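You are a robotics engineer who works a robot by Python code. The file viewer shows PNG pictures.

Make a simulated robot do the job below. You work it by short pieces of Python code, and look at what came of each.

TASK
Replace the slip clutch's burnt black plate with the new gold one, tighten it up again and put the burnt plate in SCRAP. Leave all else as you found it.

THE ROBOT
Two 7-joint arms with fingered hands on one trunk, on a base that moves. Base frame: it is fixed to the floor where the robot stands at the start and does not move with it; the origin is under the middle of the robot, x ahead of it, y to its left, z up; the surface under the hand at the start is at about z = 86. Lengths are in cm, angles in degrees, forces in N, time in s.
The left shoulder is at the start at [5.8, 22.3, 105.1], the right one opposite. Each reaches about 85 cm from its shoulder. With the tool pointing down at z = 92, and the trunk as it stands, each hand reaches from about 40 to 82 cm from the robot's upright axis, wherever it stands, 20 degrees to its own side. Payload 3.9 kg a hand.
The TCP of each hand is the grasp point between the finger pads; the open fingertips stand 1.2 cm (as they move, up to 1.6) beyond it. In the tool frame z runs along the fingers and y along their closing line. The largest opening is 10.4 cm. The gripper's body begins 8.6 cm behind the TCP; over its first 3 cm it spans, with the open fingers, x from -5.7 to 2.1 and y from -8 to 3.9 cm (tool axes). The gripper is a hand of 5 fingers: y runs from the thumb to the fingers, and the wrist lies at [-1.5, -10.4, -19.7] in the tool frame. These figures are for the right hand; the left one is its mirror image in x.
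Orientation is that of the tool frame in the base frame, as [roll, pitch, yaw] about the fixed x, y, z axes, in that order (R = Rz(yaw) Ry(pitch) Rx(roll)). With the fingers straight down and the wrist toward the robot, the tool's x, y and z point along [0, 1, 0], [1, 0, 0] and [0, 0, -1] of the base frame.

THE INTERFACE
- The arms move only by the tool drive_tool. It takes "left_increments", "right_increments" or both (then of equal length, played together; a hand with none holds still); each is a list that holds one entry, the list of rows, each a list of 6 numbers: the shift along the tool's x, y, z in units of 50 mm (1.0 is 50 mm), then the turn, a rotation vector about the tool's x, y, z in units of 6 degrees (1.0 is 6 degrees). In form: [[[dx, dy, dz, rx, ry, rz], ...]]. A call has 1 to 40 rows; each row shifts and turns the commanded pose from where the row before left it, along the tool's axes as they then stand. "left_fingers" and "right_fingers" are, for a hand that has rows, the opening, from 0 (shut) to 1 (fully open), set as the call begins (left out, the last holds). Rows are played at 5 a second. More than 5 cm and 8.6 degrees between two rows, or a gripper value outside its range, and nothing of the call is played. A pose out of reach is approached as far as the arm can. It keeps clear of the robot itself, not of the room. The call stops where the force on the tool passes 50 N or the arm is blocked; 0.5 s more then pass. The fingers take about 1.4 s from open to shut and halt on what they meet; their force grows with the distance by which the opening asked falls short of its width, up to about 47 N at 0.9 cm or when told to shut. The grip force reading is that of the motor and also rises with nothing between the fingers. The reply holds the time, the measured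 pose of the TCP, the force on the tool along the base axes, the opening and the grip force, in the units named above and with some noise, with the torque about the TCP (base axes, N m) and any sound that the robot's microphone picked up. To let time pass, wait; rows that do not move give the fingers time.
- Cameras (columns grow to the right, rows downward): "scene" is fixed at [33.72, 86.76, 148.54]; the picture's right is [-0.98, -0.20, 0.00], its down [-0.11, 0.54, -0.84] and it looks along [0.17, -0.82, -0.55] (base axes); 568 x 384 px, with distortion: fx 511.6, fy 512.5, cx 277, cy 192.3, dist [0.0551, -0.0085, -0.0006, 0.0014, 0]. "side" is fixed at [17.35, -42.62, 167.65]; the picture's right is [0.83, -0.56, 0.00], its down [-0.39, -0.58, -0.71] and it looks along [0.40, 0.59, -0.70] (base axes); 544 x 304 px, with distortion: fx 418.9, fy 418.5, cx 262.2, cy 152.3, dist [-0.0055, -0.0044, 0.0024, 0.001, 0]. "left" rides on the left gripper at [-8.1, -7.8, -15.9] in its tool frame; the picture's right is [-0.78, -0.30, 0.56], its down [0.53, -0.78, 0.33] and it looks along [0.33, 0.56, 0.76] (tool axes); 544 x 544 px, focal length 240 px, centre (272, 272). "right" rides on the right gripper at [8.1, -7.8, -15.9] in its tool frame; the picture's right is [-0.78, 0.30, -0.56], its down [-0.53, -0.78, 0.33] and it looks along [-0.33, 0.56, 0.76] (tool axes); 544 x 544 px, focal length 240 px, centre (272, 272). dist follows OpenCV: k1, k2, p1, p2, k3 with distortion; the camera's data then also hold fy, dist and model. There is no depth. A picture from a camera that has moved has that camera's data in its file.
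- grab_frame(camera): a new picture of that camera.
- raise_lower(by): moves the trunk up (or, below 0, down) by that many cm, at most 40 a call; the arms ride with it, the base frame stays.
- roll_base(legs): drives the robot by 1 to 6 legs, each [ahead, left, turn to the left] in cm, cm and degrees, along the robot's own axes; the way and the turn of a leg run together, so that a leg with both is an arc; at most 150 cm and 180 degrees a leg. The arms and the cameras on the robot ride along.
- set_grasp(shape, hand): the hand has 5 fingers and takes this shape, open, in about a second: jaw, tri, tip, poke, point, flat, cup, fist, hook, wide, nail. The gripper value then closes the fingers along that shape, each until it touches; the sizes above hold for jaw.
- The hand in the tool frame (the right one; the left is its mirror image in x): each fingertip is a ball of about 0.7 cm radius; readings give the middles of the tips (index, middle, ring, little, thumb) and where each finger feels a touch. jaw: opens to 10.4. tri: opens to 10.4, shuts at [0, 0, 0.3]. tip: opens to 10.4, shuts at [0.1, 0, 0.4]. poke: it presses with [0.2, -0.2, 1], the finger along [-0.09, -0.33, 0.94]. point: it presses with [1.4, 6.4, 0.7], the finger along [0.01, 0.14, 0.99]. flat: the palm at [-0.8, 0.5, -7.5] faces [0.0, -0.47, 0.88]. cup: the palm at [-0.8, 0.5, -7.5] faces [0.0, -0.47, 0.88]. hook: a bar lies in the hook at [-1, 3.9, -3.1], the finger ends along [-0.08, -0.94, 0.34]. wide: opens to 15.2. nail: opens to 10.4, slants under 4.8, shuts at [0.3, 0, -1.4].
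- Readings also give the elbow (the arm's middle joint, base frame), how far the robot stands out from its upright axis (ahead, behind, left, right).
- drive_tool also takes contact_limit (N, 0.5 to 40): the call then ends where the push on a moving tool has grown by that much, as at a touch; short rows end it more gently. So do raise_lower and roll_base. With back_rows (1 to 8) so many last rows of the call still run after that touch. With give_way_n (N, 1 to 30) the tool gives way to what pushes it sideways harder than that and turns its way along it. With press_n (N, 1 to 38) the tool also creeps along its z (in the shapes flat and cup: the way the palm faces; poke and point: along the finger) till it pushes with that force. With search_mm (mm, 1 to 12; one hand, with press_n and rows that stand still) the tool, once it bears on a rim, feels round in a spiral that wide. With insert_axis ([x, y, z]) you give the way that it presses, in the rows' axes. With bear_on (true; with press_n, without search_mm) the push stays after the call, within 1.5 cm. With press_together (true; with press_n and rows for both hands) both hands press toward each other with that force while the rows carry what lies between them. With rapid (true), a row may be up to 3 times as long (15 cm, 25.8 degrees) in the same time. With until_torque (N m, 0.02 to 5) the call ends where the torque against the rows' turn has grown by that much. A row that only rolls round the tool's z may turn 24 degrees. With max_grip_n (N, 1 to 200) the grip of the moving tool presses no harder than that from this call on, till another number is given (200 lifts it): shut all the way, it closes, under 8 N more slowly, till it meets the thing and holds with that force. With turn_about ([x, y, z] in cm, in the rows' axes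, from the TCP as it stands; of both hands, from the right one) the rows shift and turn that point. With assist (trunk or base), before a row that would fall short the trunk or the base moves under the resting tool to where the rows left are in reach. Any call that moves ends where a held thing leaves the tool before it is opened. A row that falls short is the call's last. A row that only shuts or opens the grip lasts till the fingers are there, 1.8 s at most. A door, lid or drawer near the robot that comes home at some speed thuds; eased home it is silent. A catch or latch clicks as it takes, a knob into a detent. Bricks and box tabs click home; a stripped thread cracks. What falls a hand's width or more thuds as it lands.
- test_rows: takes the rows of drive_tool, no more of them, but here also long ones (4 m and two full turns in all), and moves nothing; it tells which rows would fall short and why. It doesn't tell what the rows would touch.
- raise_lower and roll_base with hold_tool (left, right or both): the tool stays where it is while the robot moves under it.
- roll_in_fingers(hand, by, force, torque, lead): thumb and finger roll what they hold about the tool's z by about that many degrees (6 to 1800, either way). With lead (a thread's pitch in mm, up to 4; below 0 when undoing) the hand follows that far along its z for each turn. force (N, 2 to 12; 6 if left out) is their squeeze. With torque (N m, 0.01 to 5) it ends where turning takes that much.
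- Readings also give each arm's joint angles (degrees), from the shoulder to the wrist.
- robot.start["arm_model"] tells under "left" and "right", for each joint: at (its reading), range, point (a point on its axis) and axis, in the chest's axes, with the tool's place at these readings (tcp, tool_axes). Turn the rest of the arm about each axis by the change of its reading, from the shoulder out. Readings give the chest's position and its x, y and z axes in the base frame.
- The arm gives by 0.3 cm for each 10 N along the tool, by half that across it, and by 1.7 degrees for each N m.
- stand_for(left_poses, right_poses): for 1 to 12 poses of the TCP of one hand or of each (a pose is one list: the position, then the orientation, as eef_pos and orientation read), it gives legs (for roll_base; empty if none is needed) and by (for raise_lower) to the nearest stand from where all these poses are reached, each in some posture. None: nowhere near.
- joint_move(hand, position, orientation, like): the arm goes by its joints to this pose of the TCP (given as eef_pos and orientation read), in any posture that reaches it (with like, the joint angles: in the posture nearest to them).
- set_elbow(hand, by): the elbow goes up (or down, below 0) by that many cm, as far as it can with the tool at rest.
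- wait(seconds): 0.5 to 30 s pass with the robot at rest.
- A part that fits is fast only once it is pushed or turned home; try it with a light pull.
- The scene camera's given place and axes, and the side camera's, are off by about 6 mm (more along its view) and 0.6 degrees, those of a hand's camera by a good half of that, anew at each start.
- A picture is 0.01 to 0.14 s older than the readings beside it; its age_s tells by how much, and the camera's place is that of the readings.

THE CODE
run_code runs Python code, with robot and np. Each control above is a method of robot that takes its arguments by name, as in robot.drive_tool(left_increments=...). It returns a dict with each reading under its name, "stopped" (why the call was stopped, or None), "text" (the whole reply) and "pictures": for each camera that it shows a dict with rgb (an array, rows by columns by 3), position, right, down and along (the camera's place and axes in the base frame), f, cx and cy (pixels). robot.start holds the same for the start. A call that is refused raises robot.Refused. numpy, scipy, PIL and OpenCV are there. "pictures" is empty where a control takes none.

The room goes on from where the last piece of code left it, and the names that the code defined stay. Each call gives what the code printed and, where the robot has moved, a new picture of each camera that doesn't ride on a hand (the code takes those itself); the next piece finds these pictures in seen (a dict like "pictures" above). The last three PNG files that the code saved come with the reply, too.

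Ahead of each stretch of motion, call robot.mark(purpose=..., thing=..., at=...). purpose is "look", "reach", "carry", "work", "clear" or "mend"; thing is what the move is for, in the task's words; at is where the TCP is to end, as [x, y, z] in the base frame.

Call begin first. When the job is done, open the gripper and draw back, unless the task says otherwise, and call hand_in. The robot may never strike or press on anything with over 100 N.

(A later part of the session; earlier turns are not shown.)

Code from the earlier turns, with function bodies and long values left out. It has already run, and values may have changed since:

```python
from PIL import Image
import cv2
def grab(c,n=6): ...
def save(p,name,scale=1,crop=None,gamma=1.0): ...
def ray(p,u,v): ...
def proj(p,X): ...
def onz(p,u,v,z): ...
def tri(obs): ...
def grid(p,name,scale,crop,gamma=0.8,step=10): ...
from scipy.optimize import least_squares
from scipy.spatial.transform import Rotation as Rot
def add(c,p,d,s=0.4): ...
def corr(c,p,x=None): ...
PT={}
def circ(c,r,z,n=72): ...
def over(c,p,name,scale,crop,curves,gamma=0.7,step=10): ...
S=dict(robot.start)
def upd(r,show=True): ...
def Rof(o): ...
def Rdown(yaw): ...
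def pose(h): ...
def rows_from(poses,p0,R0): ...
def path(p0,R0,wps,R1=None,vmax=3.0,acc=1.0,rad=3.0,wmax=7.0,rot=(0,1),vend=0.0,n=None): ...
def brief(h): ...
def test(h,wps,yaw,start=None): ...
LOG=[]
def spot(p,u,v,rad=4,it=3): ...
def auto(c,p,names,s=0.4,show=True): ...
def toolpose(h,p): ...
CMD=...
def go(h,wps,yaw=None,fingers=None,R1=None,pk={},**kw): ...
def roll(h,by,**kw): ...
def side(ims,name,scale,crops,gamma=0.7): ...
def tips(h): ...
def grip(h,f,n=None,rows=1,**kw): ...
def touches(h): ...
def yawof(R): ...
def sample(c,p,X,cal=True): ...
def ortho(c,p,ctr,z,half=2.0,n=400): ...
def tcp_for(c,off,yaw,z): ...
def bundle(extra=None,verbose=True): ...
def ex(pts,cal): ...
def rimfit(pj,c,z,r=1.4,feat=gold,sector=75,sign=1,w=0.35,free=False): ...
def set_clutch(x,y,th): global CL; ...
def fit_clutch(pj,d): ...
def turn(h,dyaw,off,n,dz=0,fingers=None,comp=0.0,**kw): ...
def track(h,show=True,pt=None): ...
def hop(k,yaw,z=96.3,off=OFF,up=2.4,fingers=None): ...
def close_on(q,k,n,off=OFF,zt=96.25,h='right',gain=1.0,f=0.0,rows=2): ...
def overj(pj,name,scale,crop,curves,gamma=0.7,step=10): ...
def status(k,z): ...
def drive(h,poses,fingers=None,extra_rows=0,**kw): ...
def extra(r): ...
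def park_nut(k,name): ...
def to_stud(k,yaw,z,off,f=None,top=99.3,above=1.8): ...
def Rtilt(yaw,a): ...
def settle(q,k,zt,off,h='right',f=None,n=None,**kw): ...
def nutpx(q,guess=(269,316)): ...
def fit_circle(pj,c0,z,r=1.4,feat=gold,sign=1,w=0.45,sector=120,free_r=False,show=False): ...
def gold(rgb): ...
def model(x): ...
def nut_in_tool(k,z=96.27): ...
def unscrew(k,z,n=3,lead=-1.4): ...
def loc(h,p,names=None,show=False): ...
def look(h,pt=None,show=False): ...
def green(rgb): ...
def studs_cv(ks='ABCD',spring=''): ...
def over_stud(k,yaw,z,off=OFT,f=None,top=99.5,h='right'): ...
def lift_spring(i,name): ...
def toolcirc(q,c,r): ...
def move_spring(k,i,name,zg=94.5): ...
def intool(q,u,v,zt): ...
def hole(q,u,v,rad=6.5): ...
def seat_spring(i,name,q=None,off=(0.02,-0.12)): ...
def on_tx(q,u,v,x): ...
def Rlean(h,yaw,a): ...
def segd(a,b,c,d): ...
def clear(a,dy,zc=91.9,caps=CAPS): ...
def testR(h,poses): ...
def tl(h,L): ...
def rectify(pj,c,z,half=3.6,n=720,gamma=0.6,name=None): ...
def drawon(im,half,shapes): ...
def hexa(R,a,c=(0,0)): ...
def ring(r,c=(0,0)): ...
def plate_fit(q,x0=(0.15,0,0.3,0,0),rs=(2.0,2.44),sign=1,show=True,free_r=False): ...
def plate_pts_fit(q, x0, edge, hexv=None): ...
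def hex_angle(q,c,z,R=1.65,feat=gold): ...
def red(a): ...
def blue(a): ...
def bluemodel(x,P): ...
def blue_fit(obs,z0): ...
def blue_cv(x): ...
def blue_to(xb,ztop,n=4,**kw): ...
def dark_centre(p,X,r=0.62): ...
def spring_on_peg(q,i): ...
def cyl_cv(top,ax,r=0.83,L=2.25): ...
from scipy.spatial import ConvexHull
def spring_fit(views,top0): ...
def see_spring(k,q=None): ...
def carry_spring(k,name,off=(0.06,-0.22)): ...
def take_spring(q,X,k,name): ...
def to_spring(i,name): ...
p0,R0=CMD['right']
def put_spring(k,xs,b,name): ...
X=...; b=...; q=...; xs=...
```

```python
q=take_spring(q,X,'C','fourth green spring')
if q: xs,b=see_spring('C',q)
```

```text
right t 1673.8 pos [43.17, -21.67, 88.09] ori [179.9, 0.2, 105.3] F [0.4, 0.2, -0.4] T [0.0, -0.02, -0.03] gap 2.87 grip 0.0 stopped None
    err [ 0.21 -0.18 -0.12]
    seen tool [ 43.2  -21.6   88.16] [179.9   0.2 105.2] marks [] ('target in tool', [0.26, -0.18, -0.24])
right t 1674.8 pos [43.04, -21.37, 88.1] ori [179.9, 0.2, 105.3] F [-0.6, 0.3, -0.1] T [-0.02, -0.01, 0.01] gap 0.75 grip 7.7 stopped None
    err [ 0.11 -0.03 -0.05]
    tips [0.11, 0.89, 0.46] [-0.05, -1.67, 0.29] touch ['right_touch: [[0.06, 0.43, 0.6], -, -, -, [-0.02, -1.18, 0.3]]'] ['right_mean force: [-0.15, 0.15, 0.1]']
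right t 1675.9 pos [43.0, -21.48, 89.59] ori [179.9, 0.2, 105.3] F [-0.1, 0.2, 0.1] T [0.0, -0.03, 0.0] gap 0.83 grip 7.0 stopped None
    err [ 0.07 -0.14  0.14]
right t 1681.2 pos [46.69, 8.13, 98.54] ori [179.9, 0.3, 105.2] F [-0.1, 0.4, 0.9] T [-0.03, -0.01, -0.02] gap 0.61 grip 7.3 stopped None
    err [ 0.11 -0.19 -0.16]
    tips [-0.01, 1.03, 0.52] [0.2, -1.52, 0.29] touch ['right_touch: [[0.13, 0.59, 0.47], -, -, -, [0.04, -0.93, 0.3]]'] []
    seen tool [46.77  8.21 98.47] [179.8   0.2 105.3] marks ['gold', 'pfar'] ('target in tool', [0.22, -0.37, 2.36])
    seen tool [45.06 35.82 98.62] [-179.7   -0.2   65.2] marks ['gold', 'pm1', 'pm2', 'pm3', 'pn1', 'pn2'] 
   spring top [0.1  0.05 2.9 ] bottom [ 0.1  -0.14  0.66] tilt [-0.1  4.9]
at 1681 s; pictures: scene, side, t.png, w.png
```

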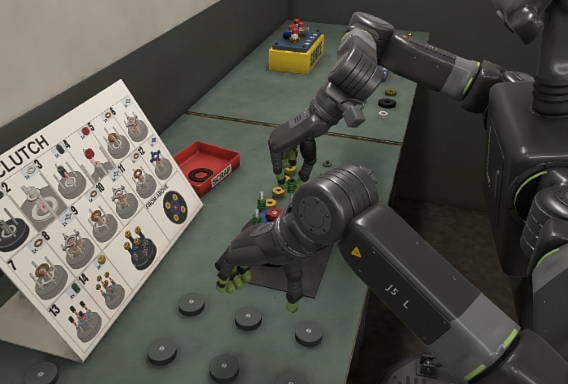

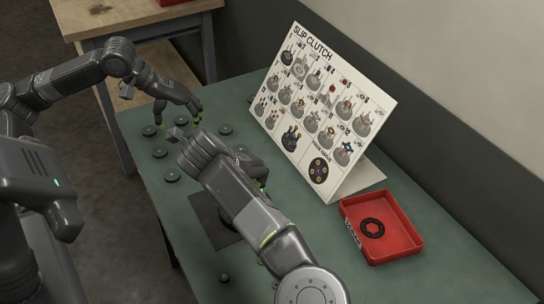

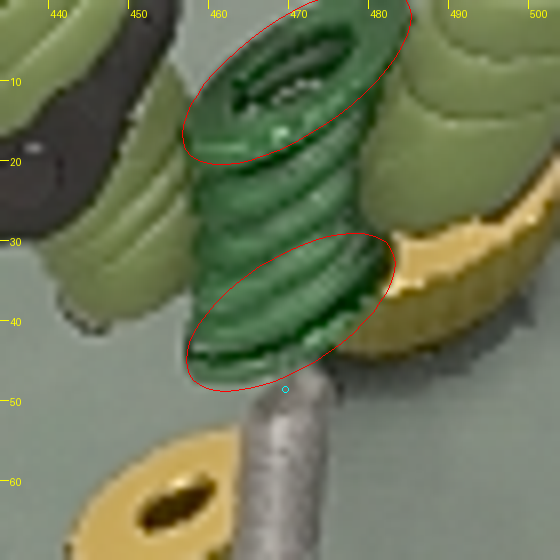

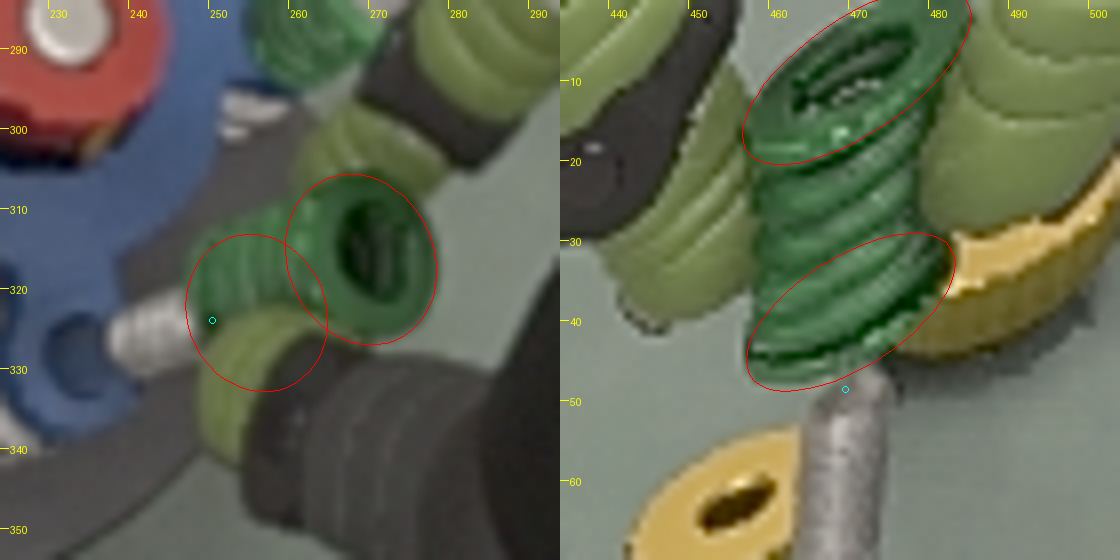

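```python
NUTS=[np.array(p+(87.2,)) for p in ((52.5,-0.85),(52.0,-5.9),(51.6,-10.85),(51.1,-15.8))]
def to_nut(i,name,top=99.8):
    N=NUTS[i]; robot.mark(purpose='reach',thing=name+' on the bench',at=[float(N[0]),float(N[1]),87.3])
    p0=CMD['right'][0]; t=tcp_for(N,(0.02,-0.08),105,89.6)
    r=go('right',[[p0[0],p0[1],top],[t[0],t[1]+1.0,98.5],t],105,fingers=0.42,pk=dict(vmax=2.6,acc=0.5,rad=2.4,rot=(0.15,0.85)),extra_rows=1)
    q=look('right',N); X=fit_circle(q,N,87.2,feat=gold,sector=85,show=True)
    overj(q,'r.png',5,(200,255,330,385),[(circ(X,1.4,87.2),'red')])
    return q,X
b=b+[0.03,-0.04,0]
if put_spring('C',xs,b,'fourth green spring'):
    q,X=to_nut(0,'first thumb nut')
    ql=look('left'); overj(ql,'l.png',6,(350,30,500,170),[(PT[k],'red') for k in 'ABCDO'])
else: xs,b=see_spring('C')
```

```text
right t 1683.3 pos [46.54, 8.36, 97.77] ori [179.1, -3.6, 105.3] F [-0.4, -0.6, -0.3] T [0.0, -0.01, 0.02] gap 0.66 grip 7.6 stopped stopped in row 8 (right hand): the force on the tool changed by as much as was asked; the commanded pose now lies on the row's line, as far along as the tool got
    tips [0.11, 0.8, 0.44] [-0.05, -1.43, 0.21] touch ['right_touch: [[0.13, 0.35, 0.37], -, -, -, [-0.04, -1.09, 0.3]]'] []
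   sunk 0.27
not down
    seen tool [46.42  8.36 97.68] [179.   -3.6 105.2] marks ['gold', 'pm1', 'pfar'] ('target in tool', [-0.12, -0.1, 1.58])
    seen tool [45.09 35.82 98.61] [-179.7   -0.2   65.2] marks ['gold', 'pm1', 'pm2', 'pm3', 'pn1', 'pn2'] 
   spring top [-0.34  0.2   2.19] bottom [-0.22 -0.12 -0.04] tilt [-3.1  8.2]
at 1683 s; pictures: scene, side, t.png, w.png
```

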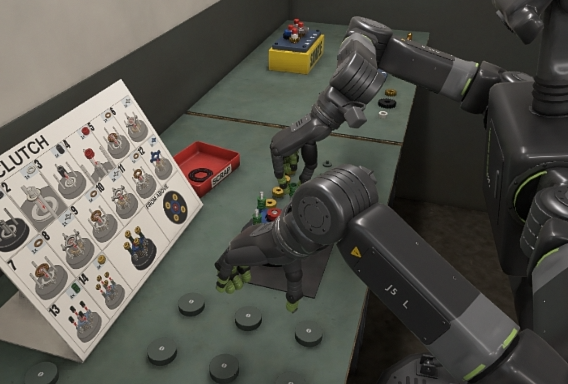

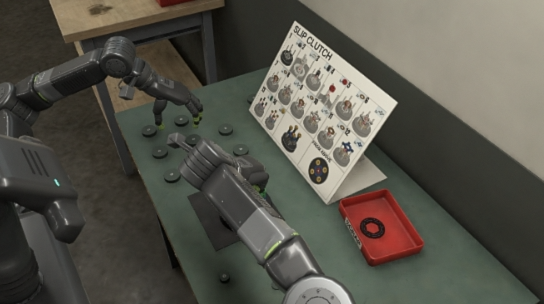

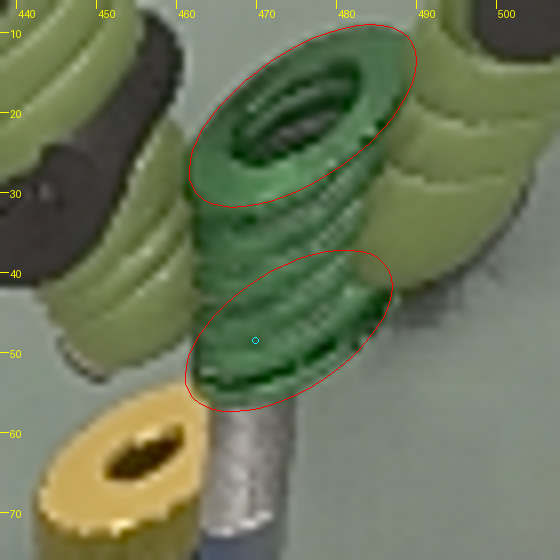

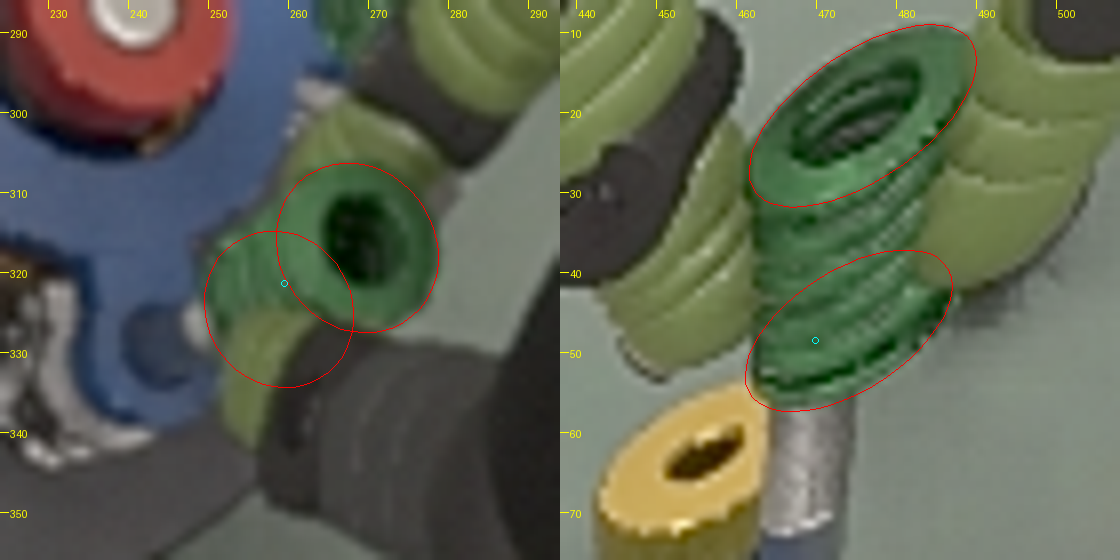

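```python
robot.mark(purpose='mend',thing='fourth green spring onto its stud',at=[float(PT['C'][0]),float(PT['C'][1]),94.6])
p0,R0=CMD['right']
r=go('right',[p0+[0.05,0.03,0.3],p0+[0.19,0.1,0.3]],pk=dict(n=3,vmax=0.2,acc=0.2,rad=0.1),extra_rows=1)
xs,b=see_spring('C')
```

```text
right t 1684.2 pos [46.71, 8.41, 98.0] ori [178.9, -3.5, 105.3] F [0.2, 1.2, -0.2] T [0.0, -0.03, -0.02] gap 0.65 grip 6.9 stopped None
    err [ 0.07 -0.07 -0.07]
    seen tool [46.6   8.45 97.97] [178.9  -3.6 105.1] marks ['gold', 'pfar'] ('target in tool', [-0.18, -0.3, 1.86])
    seen tool [45.07 35.83 98.63] [-179.7   -0.2   65.2] marks ['gold', 'pm1', 'pm2', 'pm3', 'pn1', 'pn2'] 
   spring top [-0.23  0.35  2.61] bottom [-0.19  0.02  0.38] tilt [-1.1  8.5]
at 1684 s; pictures: scene, side, t.png, w.png
```

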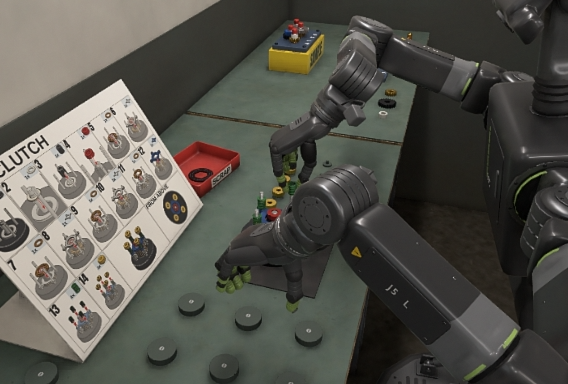

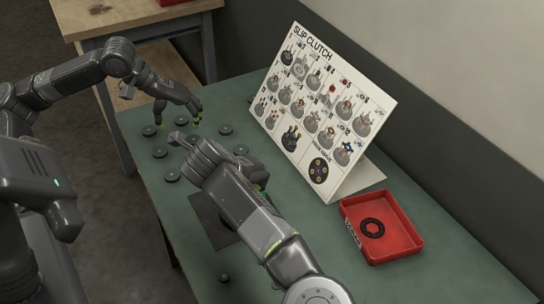

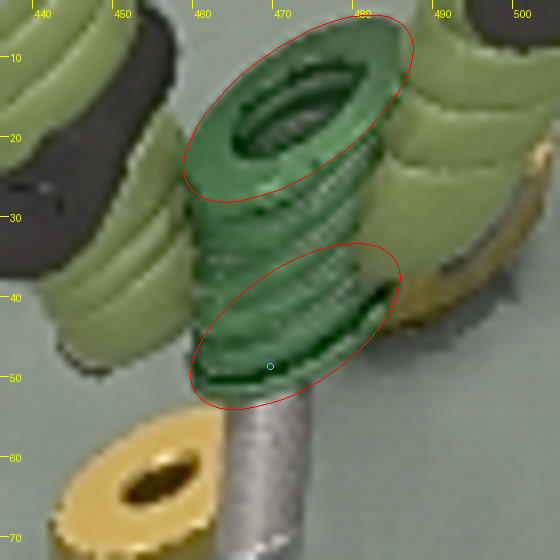

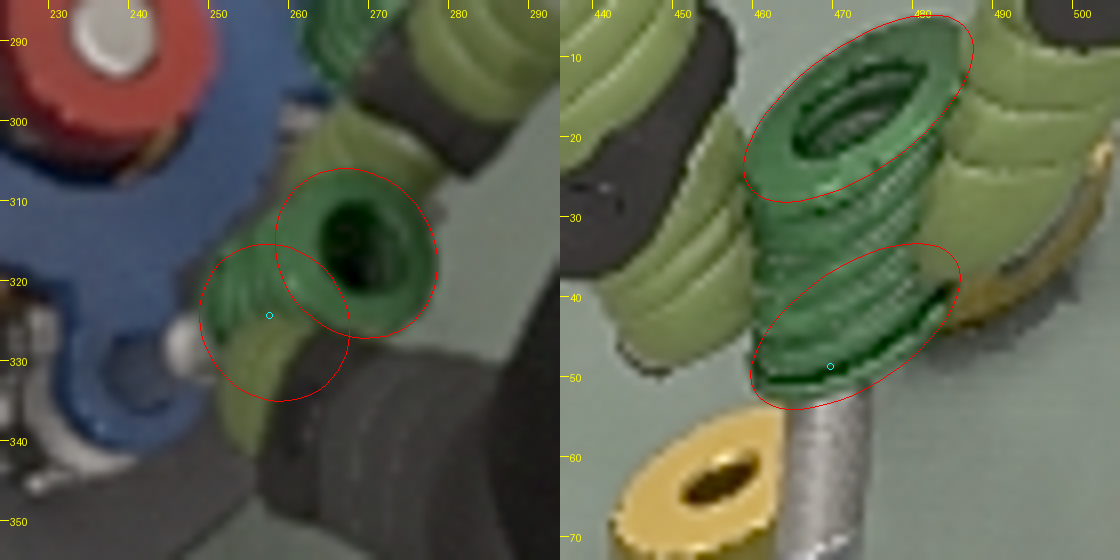

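```python
q=look('right',PT['C']); ql=look('left')
for n,(a,c) in dict(bottom=((258.0,322.9),(473,43.4)),top=((269.0,316.2),(473.4,16.4))).items():
    X,e=tri([(q,*a),(ql,*c)]); print(n,np.round(X-PT['C'],2),e)
print(np.round(proj(q,[PT['C']-[0,0,z] for z in (0,1.65,3.5)]),1),np.round(proj(ql,[PT['C']-[0,0,z] for z in (0,1.65,3.5)]),1))
overj(q,'r.png',14,(232,298,292,348),[(circ(PT['C'],0.39,z),'cyan') for z in (94.45,92.6)]+[(circ(PT['C'],0.3,96.1),'cyan'),(circ(PT['C'],0.83,96.4),'red')],gamma=0.55)
overj(ql,'l.png',10,(440,0,510,100),[(circ(PT['C'],0.39,z),'cyan') for z in (94.45,92.6)]+[(circ(PT['C'],0.3,96.1),'cyan'),(circ(PT['C'],0.83,96.4),'red')],gamma=0.6)
```

```text
seen tool [46.6   8.45 97.97] [178.9  -3.6 105.1] marks ['gold', 'pfar'] ('target in tool', [-0.18, -0.3, 1.86])
    seen tool [45.07 35.83 98.63] [-179.7   -0.2   65.2] marks ['gold', 'pm1', 'pm2', 'pm3', 'pn1', 'pn2'] 
bottom [-0.25  0.21  0.59] [array([-0.5,  0.7]), array([-0.8, -0.2])]
top [-0.24  0.35  2.63] [array([-0.2,  0.3]), array([-0.3, -0.1])]
[[257.6 324.5]
 [249.2 328.4]
 [240.8 332.2]] [[469.8  48.8]
 [468.4  67.9]
 [467.   86.8]]
at 1684 s; pictures: r.png, l.png
```

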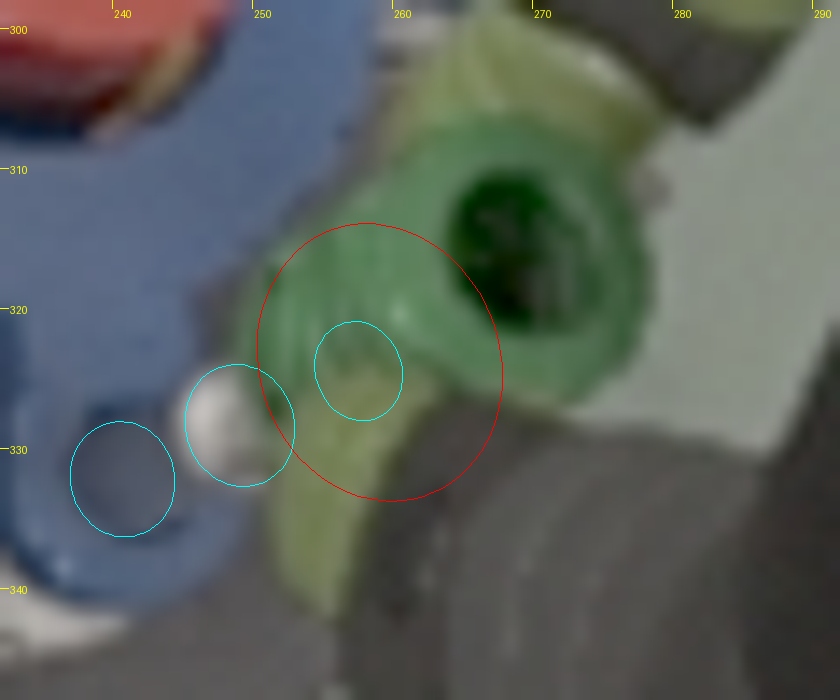

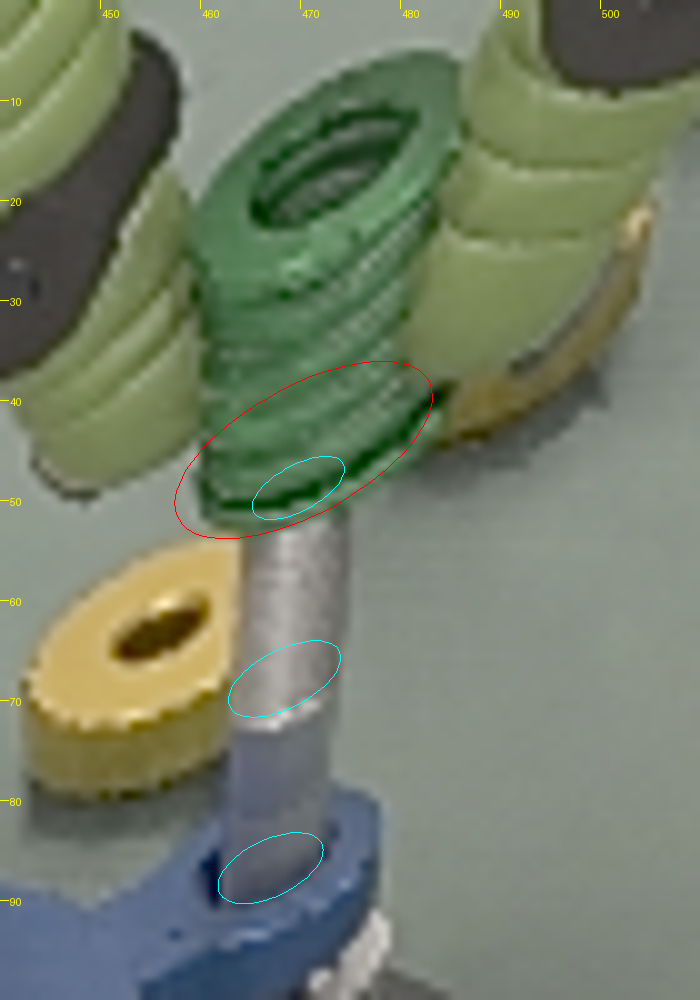

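```python
p0,R0=CMD['right']
w1=p0+[0.16,-0.13,-0.15]; w2=w1+[0,0,-0.5]; w3=w2+[0.06,-0.16,-0.8]; w4=np.r_[w3[:2],p0[2]-4.3]
r=go('right',[w1,w2,w3,w4],pk=dict(vmax=0.22,acc=0.12,rad=0.1,vend=0.1),contact_limit=3.5); tips('right')
if S['right_eef_pos'][2]<94.8:
    robot.mark(purpose='clear',thing='fourth green spring on its stud',at=[float(p0[0]),float(p0[1]),98.5])
    r=grip('right',0.30,rows=1)
    q,X=to_nut(0,'first thumb nut')
    ql=look('left'); overj(ql,'l.png',6,(350,30,500,170),[(PT[k],'red') for k in 'ABCDO'])
else: xs,b=see_spring('C')
```

```text
right t 1689.1 pos [46.9, 8.25, 94.1] ori [178.9, -3.5, 105.3] F [-1.2, 0.1, 0.7] T [-0.01, -0.01, 0.0] gap 0.67 grip 6.6 stopped stopped in row 21 (right hand): the force on the tool changed by as much as was asked; the commanded pose now lies on the row's line, as far along as the tool got
    tips [0.11, 0.8, 0.44] [-0.05, -1.43, 0.21] touch ['right_touch: [[0.07, 0.32, 0.39], -, -, -, [0.09, -1.17, 0.28]]'] []
right t 1690.8 pos [46.98, 8.2, 93.96] ori [178.9, -3.5, 105.3] F [-0.5, 0.0, -0.2] T [0.02, -0.01, 0.03] gap 3.07 grip 0.0 stopped None
    err [ 0.12  0.01 -0.14]
    tips [0.01, 2.28, 0.48] [0.08, -2.44, 0.35] touch [] ['right_mean force: [-0.18, -0.15, 0.3]']
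right t 1694.2 pos [52.75, -0.78, 89.49] ori [179.6, -0.1, 105.3] F [0.6, 0.4, 0.0] T [0.05, -0.01, 0.04] gap 4.17 grip 0.1 stopped None
    err [ 0.17  0.07 -0.11]
    seen tool [52.67 -0.66 89.41] [179.6   0.  105.3] marks [] ('target in tool', [-0.14, -0.23, 2.21])
   circle [52.81 -1.12] n 10 rms 0.151 dr 0.0
    seen tool [45.06 35.82 98.63] [-179.7   -0.2   65.2] marks ['gold', 'pm1', 'pm2', 'pm3', 'pn1', 'pn2']
at 1694 s; pictures: scene, side, r.png, l.png
```

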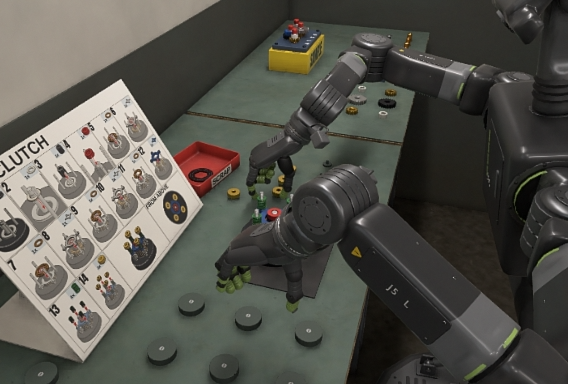

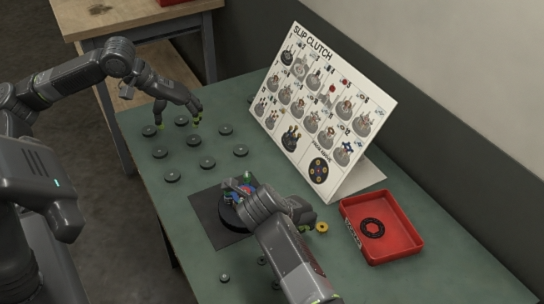

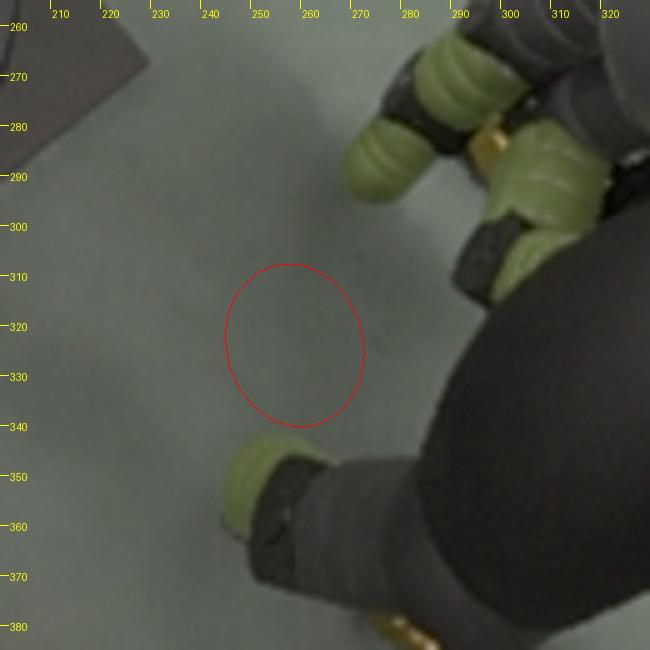

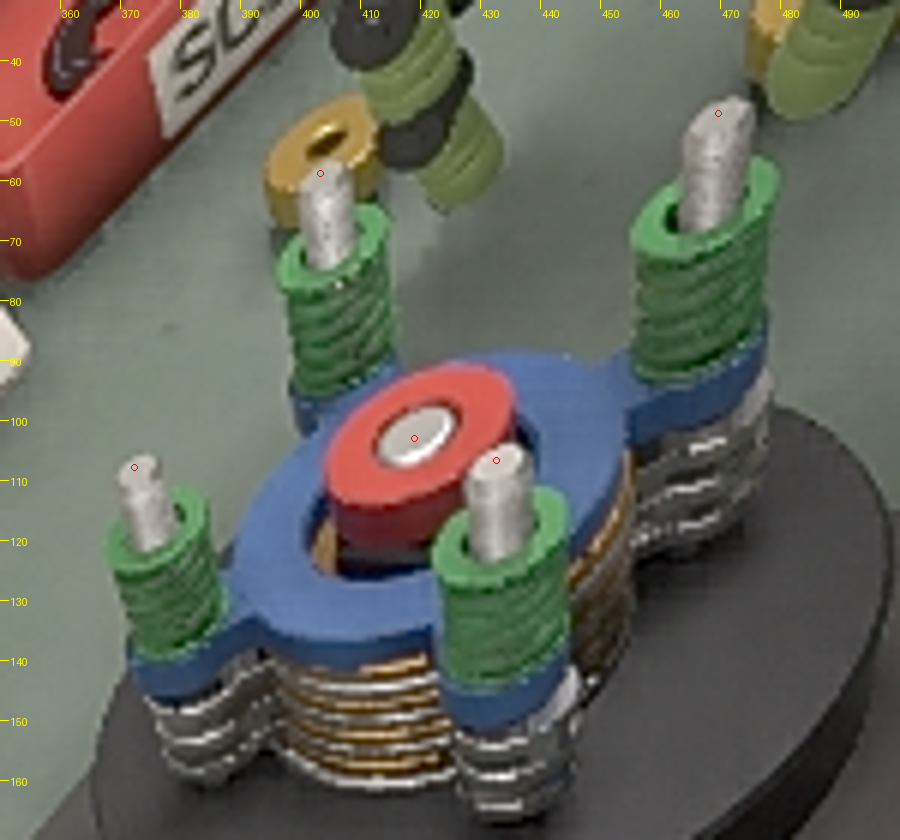

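```python
for t in LOG[-3:]:
    print([l for l in t.split('\n') if not l.startswith(('left_','right_finger','right_joint','right_shape','chest axes','robot','stands'))])
ps=grab('scene',10); qs=corr('scene',ps); pd=grab('side',10); qd=corr('side',pd)
overj(qs,'s.png',7,(190,130,340,240),[(circ(N,1.4,87.2),'red') for N in NUTS],gamma=0.7)
overj(qd,'d.png',8,(240,195,370,304),[(circ(N,1.4,87.2),'red') for N in NUTS],gamma=0.7)
q=look('right'); overj(q,'r.png',2,(0,0,544,544),[(circ(N,1.4,87.2),'red') for N in NUTS],step=50)
print(np.round(tri([(qs,234,193),(qd,322,226.5)])[0],2))
```

```text
['clock: 1689.1', 'right_eef_pos: [46.9, 8.25, 94.1]', 'right_orientation: [178.9, -3.5, 105.3]', 'right_force: [-1.2, 0.1, 0.7]', 'right_torque: [-0.01, -0.01, 0.0]', 'right_grasp_force: 6.6', 'right_touch: [[0.07, 0.32, 0.39], -, -, -, [0.09, -1.17, 0.28]]', 'right_elbow: [37.38, -27.94, 111.98]', "right joints allow a turn about the tool's z of: [110.0, -50.0]", 'trunk travel left (down, up): [-18.0, 21.1]', 'chest position: [1.68, 0.24, 106.15]', "stopped in row 21 (right hand): the force on the tool changed by as much as was asked; the commanded pose now lies on the row's line, as far along as the tool got"]
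['clock: 1690.8', 'right_eef_pos: [46.98, 8.2, 93.96]', 'right_orientation: [178.9, -3.5, 105.3]', 'right_force: [-0.5, 0.0, -0.2]', 'right_mean force: [-0.18, -0.15, 0.3]', 'right_torque: [0.02, -0.01, 0.03]', 'right_grasp_force: 0.0', 'right_elbow: [37.38, -27.94, 111.98]', "right joints allow a turn about the tool's z of: [110.0, -50.0]", 'trunk travel left (down, up): [-18.0, 21.1]', 'chest position: [1.71, 0.24, 106.15]']
['clock: 1694.2', 'right_eef_pos: [52.75, -0.78, 89.49]', 'right_orientation: [179.6, -0.1, 105.3]', 'right_force: [0.6, 0.4, 0.0]', 'right_torque: [0.05, -0.01, 0.04]', 'right_grasp_force: 0.1', 'right_elbow: [35.62, -34.72, 108.68]', "right joints allow a turn about the tool's z of: [160.0, -40.0]", 'trunk travel left (down, up): [-18.0, 21.1]', 'chest position: [1.92, 0.12, 106.25]']
    seen tool [52.67 -0.66 89.41] [179.6   0.  105.3] marks [] 
[60.96 -2.99 87.19]
at 1694 s; pictures: s.png, d.png, r.png
```

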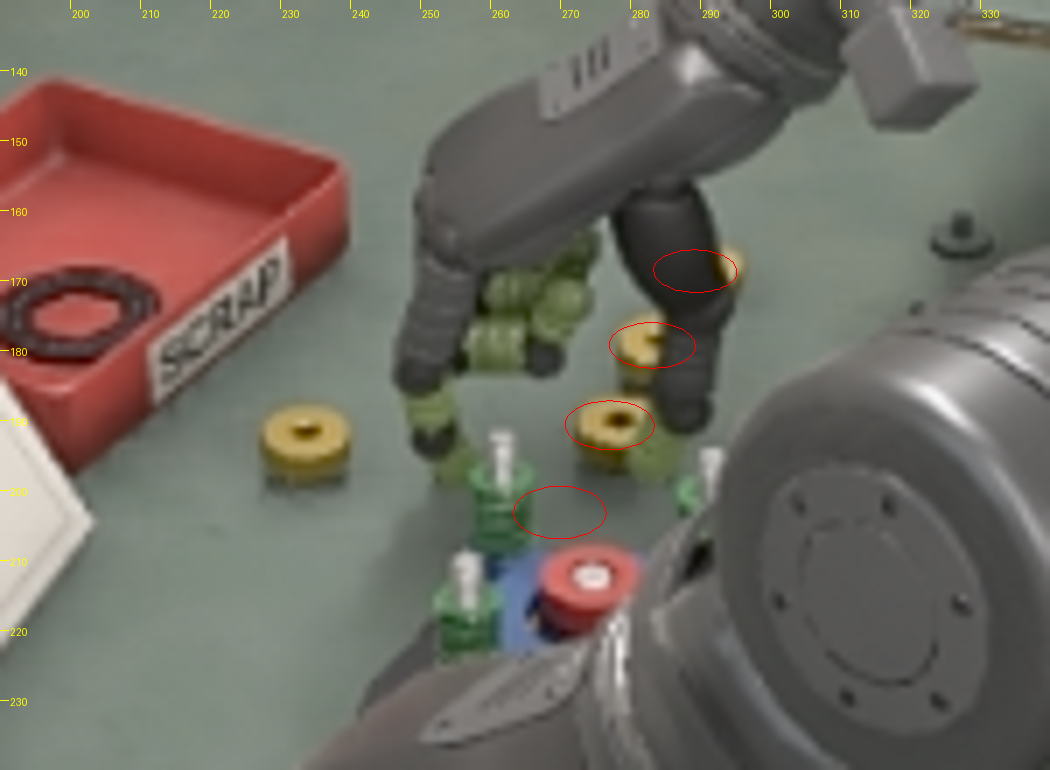

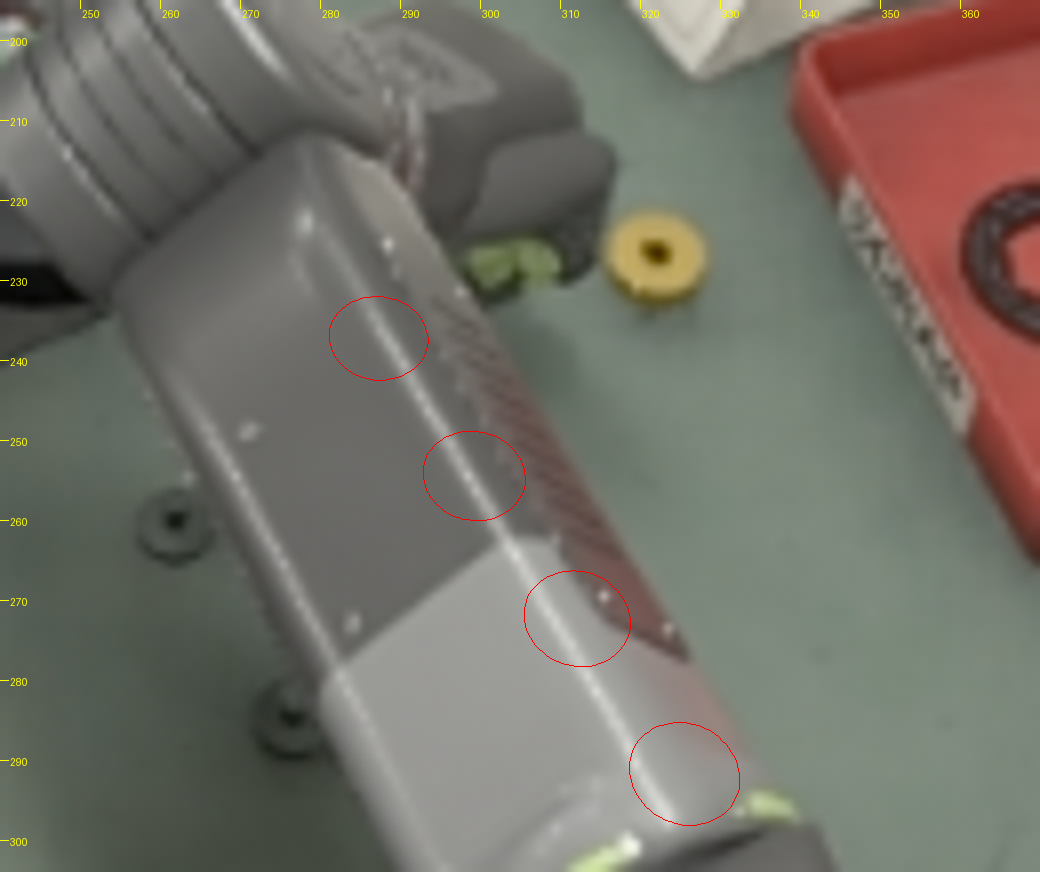

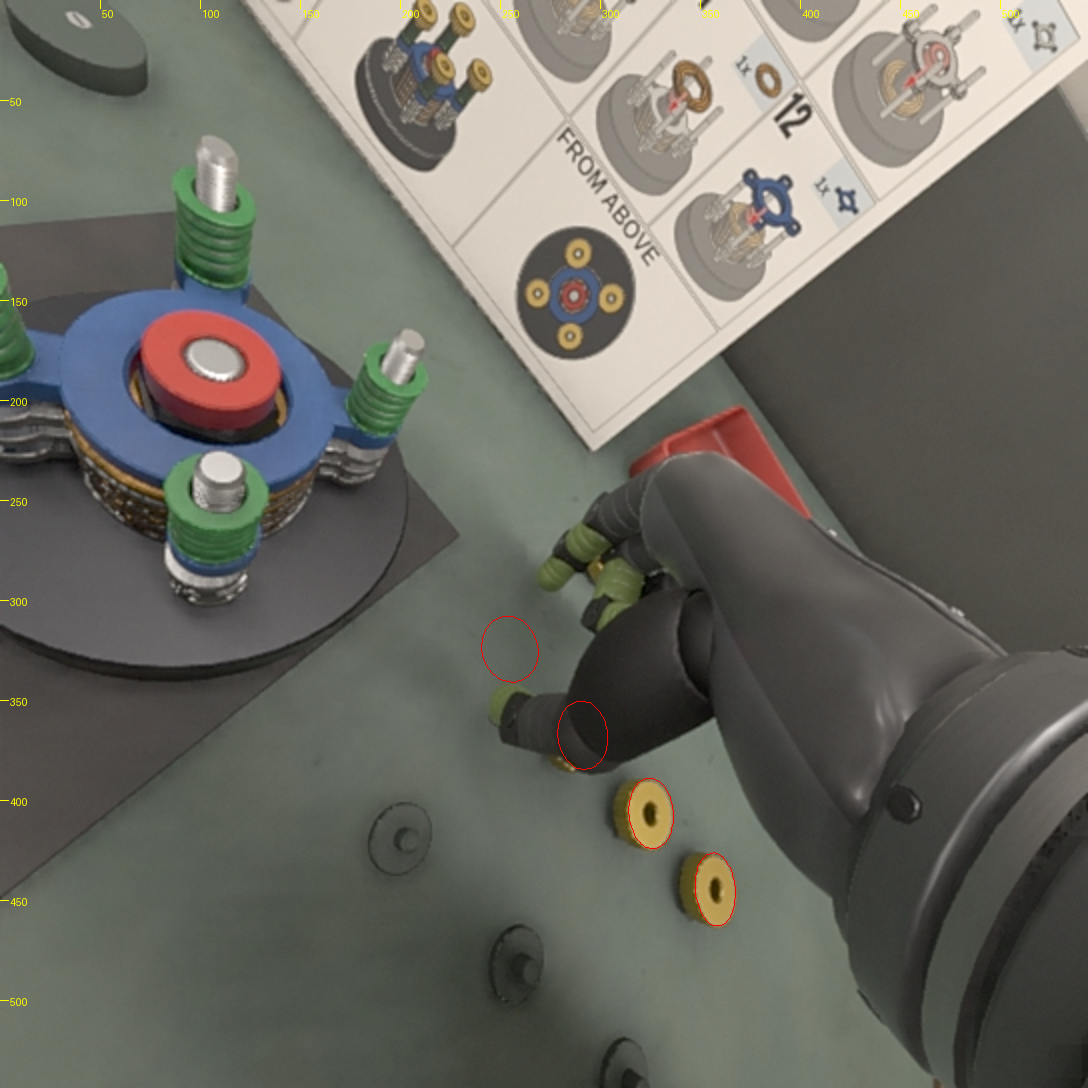

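```python
NUTS[0]=np.array([60.96,-2.99,87.2]); N=NUTS[0]
robot.mark(purpose='reach',thing='first thumb nut on the bench',at=[float(N[0]),float(N[1]),87.3])
t=tcp_for(N,(0.02,-0.08),105,89.6)
r=go('right',[(CMD['right'][0]+t)/2+[0,0,0.8],t],105,pk=dict(vmax=1.8,acc=0.5,rad=4),extra_rows=1)
q=look('right',N); X=fit_circle(q,N,87.2,feat=gold,sector=85,show=True)
overj(q,'r.png',5,(190,235,350,395),[(circ(X,1.4,87.2),'red')])
```

```text
right t 1696.5 pos [61.15, -2.77, 89.5] ori [179.8, 0.1, 105.3] F [-0.4, 0.3, -0.5] T [0.01, -0.03, 0.0] gap 4.17 grip 0.1 stopped None
    err [ 0.11  0.22 -0.1 ]
    seen tool [61.16 -2.79 89.45] [ 1.798e+02 -1.000e-01  1.052e+02] marks [] ('target in tool', [-0.14, -0.25, 2.25])
   circle [61.86 -3.39] n 41 rms 0.01 dr 0.0
at 1697 s; pictures: scene, side, r.png
```

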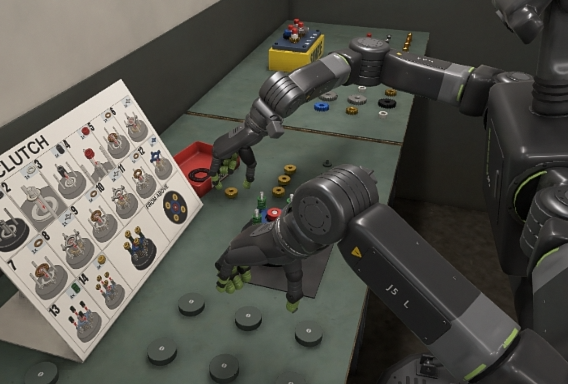

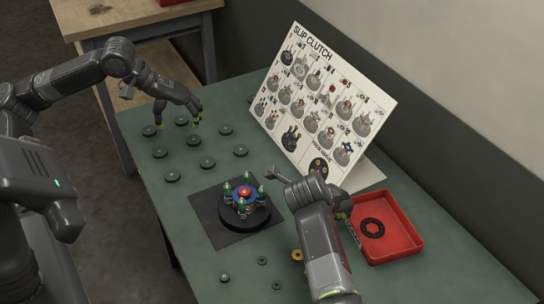

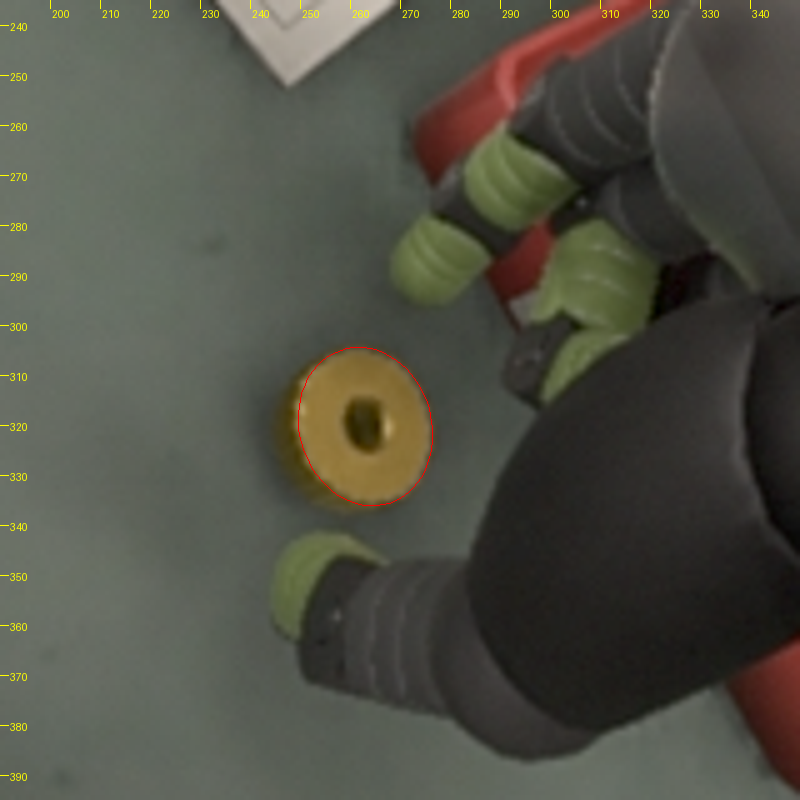

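```python
r=settle(q,X,87.35,(0.02,-0.08),contact_limit=3)
q=look('right',X); X=fit_circle(q,X,87.2,feat=gold,sector=85,show=True); print(np.round(q['tR'].T@(X-q['tp']),2))
overj(q,'r.png',5,(190,235,350,395),[(circ(X,1.4,87.2),'red')])
```

```text
right t 1698.2 pos [61.94, -3.56, 87.28] ori [179.8, 0.1, 105.3] F [-0.6, -1.0, -0.4] T [0.01, -0.01, 0.0] gap 4.17 grip 0.1 stopped None
    err [ 0.12  0.02 -0.22]
    seen tool [61.96 -3.5  87.26] [179.6   0.2 105.2] marks [] ('target in tool', [0.14, -0.07, 0.06])
   circle [61.93 -3.33] n 41 rms 0.01 dr 0.0
[0.18 0.01 0.06]
at 1698 s; pictures: scene, side, r.png
```

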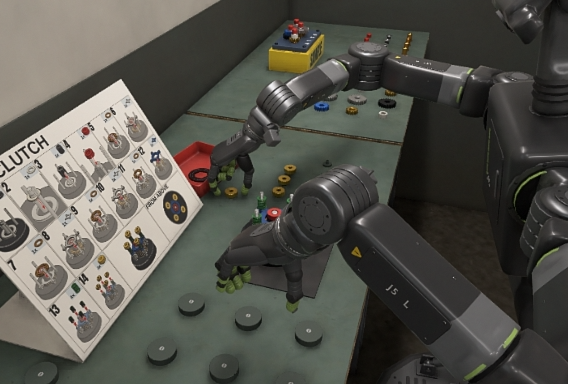

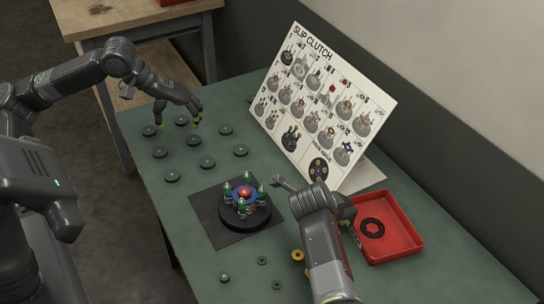

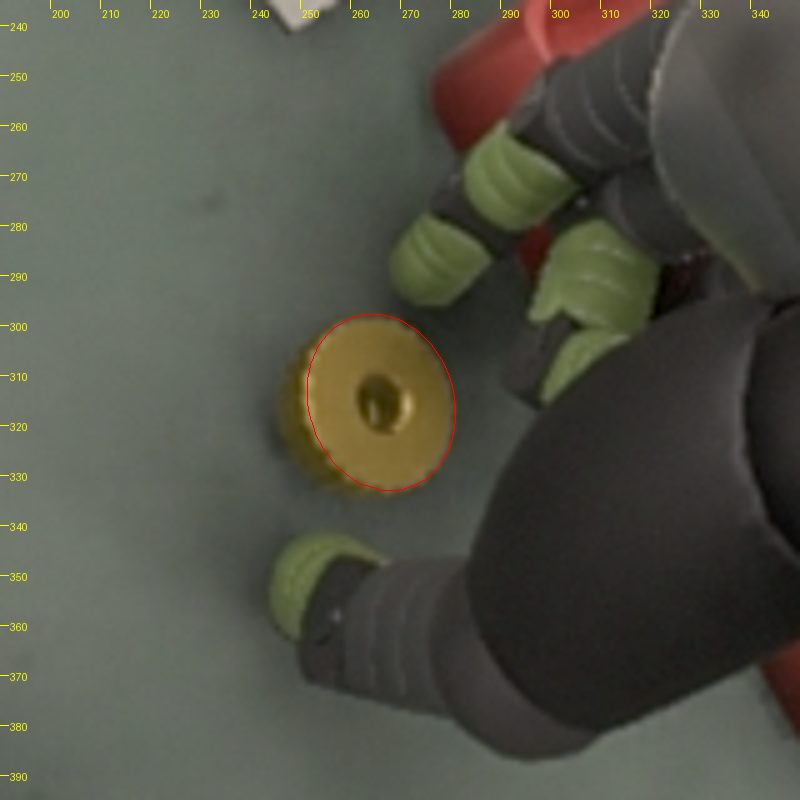

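```python
def carry_nut(k,name,off=(0.03,-0.08)):
    robot.mark(purpose='carry',thing=name+' onto its stud',at=[float(PT[k][0]),float(PT[k][1]),96.9])
    p0=CMD['right'][0]; t=tcp_for(PT[k],off,105,98.0)
    r=go('right',[p0+[0,0,5.0],[p0[0]*0.35+t[0]*0.65,max(p0[1]+3,2.5),99.8],[t[0],t[1],99.8],t],105,pk=dict(vmax=2.2,acc=0.35,rad=3.0),extra_rows=1); tips('right')
    return None if r['stopped'] else look('right',PT[k])
def nut_cv(x):
    T,B,_=cyl_cv(x[:3],x[3:],1.4,0.75); H=cyl_cv(x[:3],x[3:],0.4,1.2); return T,B,H[0],H[1],H[2]
def nut_fit(views,top0):
    data=[]
    for p in views:
        uv=proj(p,np.vstack(cyl_cv(top0,(0,0),1.4,0.8)[:2])); lo=np.clip(np.floor(uv.min(0)-6).astype(int),0,543); hi=np.clip(np.ceil(uv.max(0)+6).astype(int),0,543)
        a=p['rgb'][lo[1]:hi[1],lo[0]:hi[0]].astype(float); m=a.mean(-1)+10
        yel=(a[...,0]-a[...,2])/m; g=np.clip((yel-0.15)/0.4,0,1)*(a[...,0]>a[...,1]*0.97)*(a[...,0]<a[...,1]*1.6)
        fing=((yel>0.12)&(a[...,1]>a[...,0]*1.03))|((a.max(-1)<62)&(g<0.3))
        fing=cv2.dilate(fing.astype(np.uint8),np.ones((3,3),np.uint8))>0
        yy,xx=np.mgrid[lo[1]:hi[1],lo[0]:hi[0]]; data.append((p,np.stack([xx+.5,yy+.5],-1)[~fing],g[~fing]))
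    def f(x):
        T,B,_=cyl_cv(x[:3],x[3:],1.4,0.75); e=[]
        for p,P,g in data:
            H=ConvexHull(proj(p,np.vstack([T,B]))).equations; d=(P@H[:,:2].T+H[:,2]).max(1)
            e.append(1/(1+np.exp(np.clip(d/0.45,-30,30)))-g)
        return np.concatenate(e+[x[3:]*3])
    return least_squares(f,np.r_[top0,0,0],x_scale=[.1,.1,.1,.05,.05],loss='soft_l1',f_scale=0.3).x
def show_nut(k,q,ql,x,c='red'):
    T,B,H,HB,b=nut_cv(x); W=Image.new('RGB',(1120,560))
    for i,p in enumerate((q,ql)):
        u,v=proj(p,x[:3]-[0,0,0.8])[0].astype(int); u=np.clip(u,35,509); v=np.clip(v,35,509)
        overj(p,'w.png',8,(u-35,v-35,u+35,v+35),[(T,c),(B,c),(H,c),(PT[k],'cyan'),(circ(PT[k],0.83,94.85),'cyan')]); W.paste(Image.open('w.png'),(560*i,0))
    W.save('w.png')
def see_nut(k,q=None,top=None):
    q=q or look('right',PT[k]); ql=look('left')
    x=nut_fit([q,ql],q['tp']+q['tR']@[0.03,-0.08,0.06] if top is None else np.r_[PT[k][:2],top]); b=nut_cv(x)[4]
    print('   nut top',np.round(x[:3]-[PT[k][0],PT[k][1],0],2),'bottom',np.round(b-PT[k],2),'tilt',np.round(np.degrees(x[3:]),1))
    show_nut(k,q,ql,x); return x,b
r=close_on(q,X,8,off=(0.03,-0.08),zt=87.28,f=0.0,rows=2)
if S['right_grasp_force']>4 and S['right_finger_gap']>1.6:
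    q=carry_nut('A','first thumb nut')
    if q: xn,b=see_nut('A',q)
```

```text
right t 1699.3 pos [62.02, -3.21, 87.36] ori [179.7, 0.1, 105.3] F [-0.8, 0.8, 0.2] T [0.0, 0.01, -0.01] gap 2.12 grip 6.9 stopped None
    err [ 0.14  0.2  -0.16]
    tips [-0.01, 1.81, 0.42] [-0.03, -2.1, 0.26] touch ['right_touch: [[0.12, 1.3, 0.56], -, -, -, [0.05, -1.48, 0.28]]'] ['right_mean force: [0.0, -0.01, 0.25]']
right t 1703.7 pos [51.77, 14.5, 97.68] ori [179.8, 0.1, 105.3] F [0.0, 0.8, -0.8] T [-0.02, -0.01, -0.03] gap 2.44 grip 7.9 stopped None
    err [ 0.1   0.13 -0.32]
    tips [0.09, 1.77, 0.32] [0.14, -2.0, 0.35] touch ['right_touch: [[0.16, 1.28, 0.48], -, -, -, [0.08, -1.45, 0.31]]'] []
    seen tool [51.68 14.53 97.65] [1.797e+02 1.000e-01 1.053e+02] marks ['gold', 'pfar'] ('target in tool', [-0.12, -0.14, 1.55])
    seen tool [45.07 35.82 98.63] [-179.7   -0.2   65.2] marks ['gold', 'pm1', 'pm2', 'pm3', 'pn1', 'pn2'] 
   nut top [1.000e-02 2.200e-01 9.744e+01] bottom [0.12 0.13 0.15] tilt [-5.5  4.1]
at 1704 s; pictures: scene, side, w.png
```

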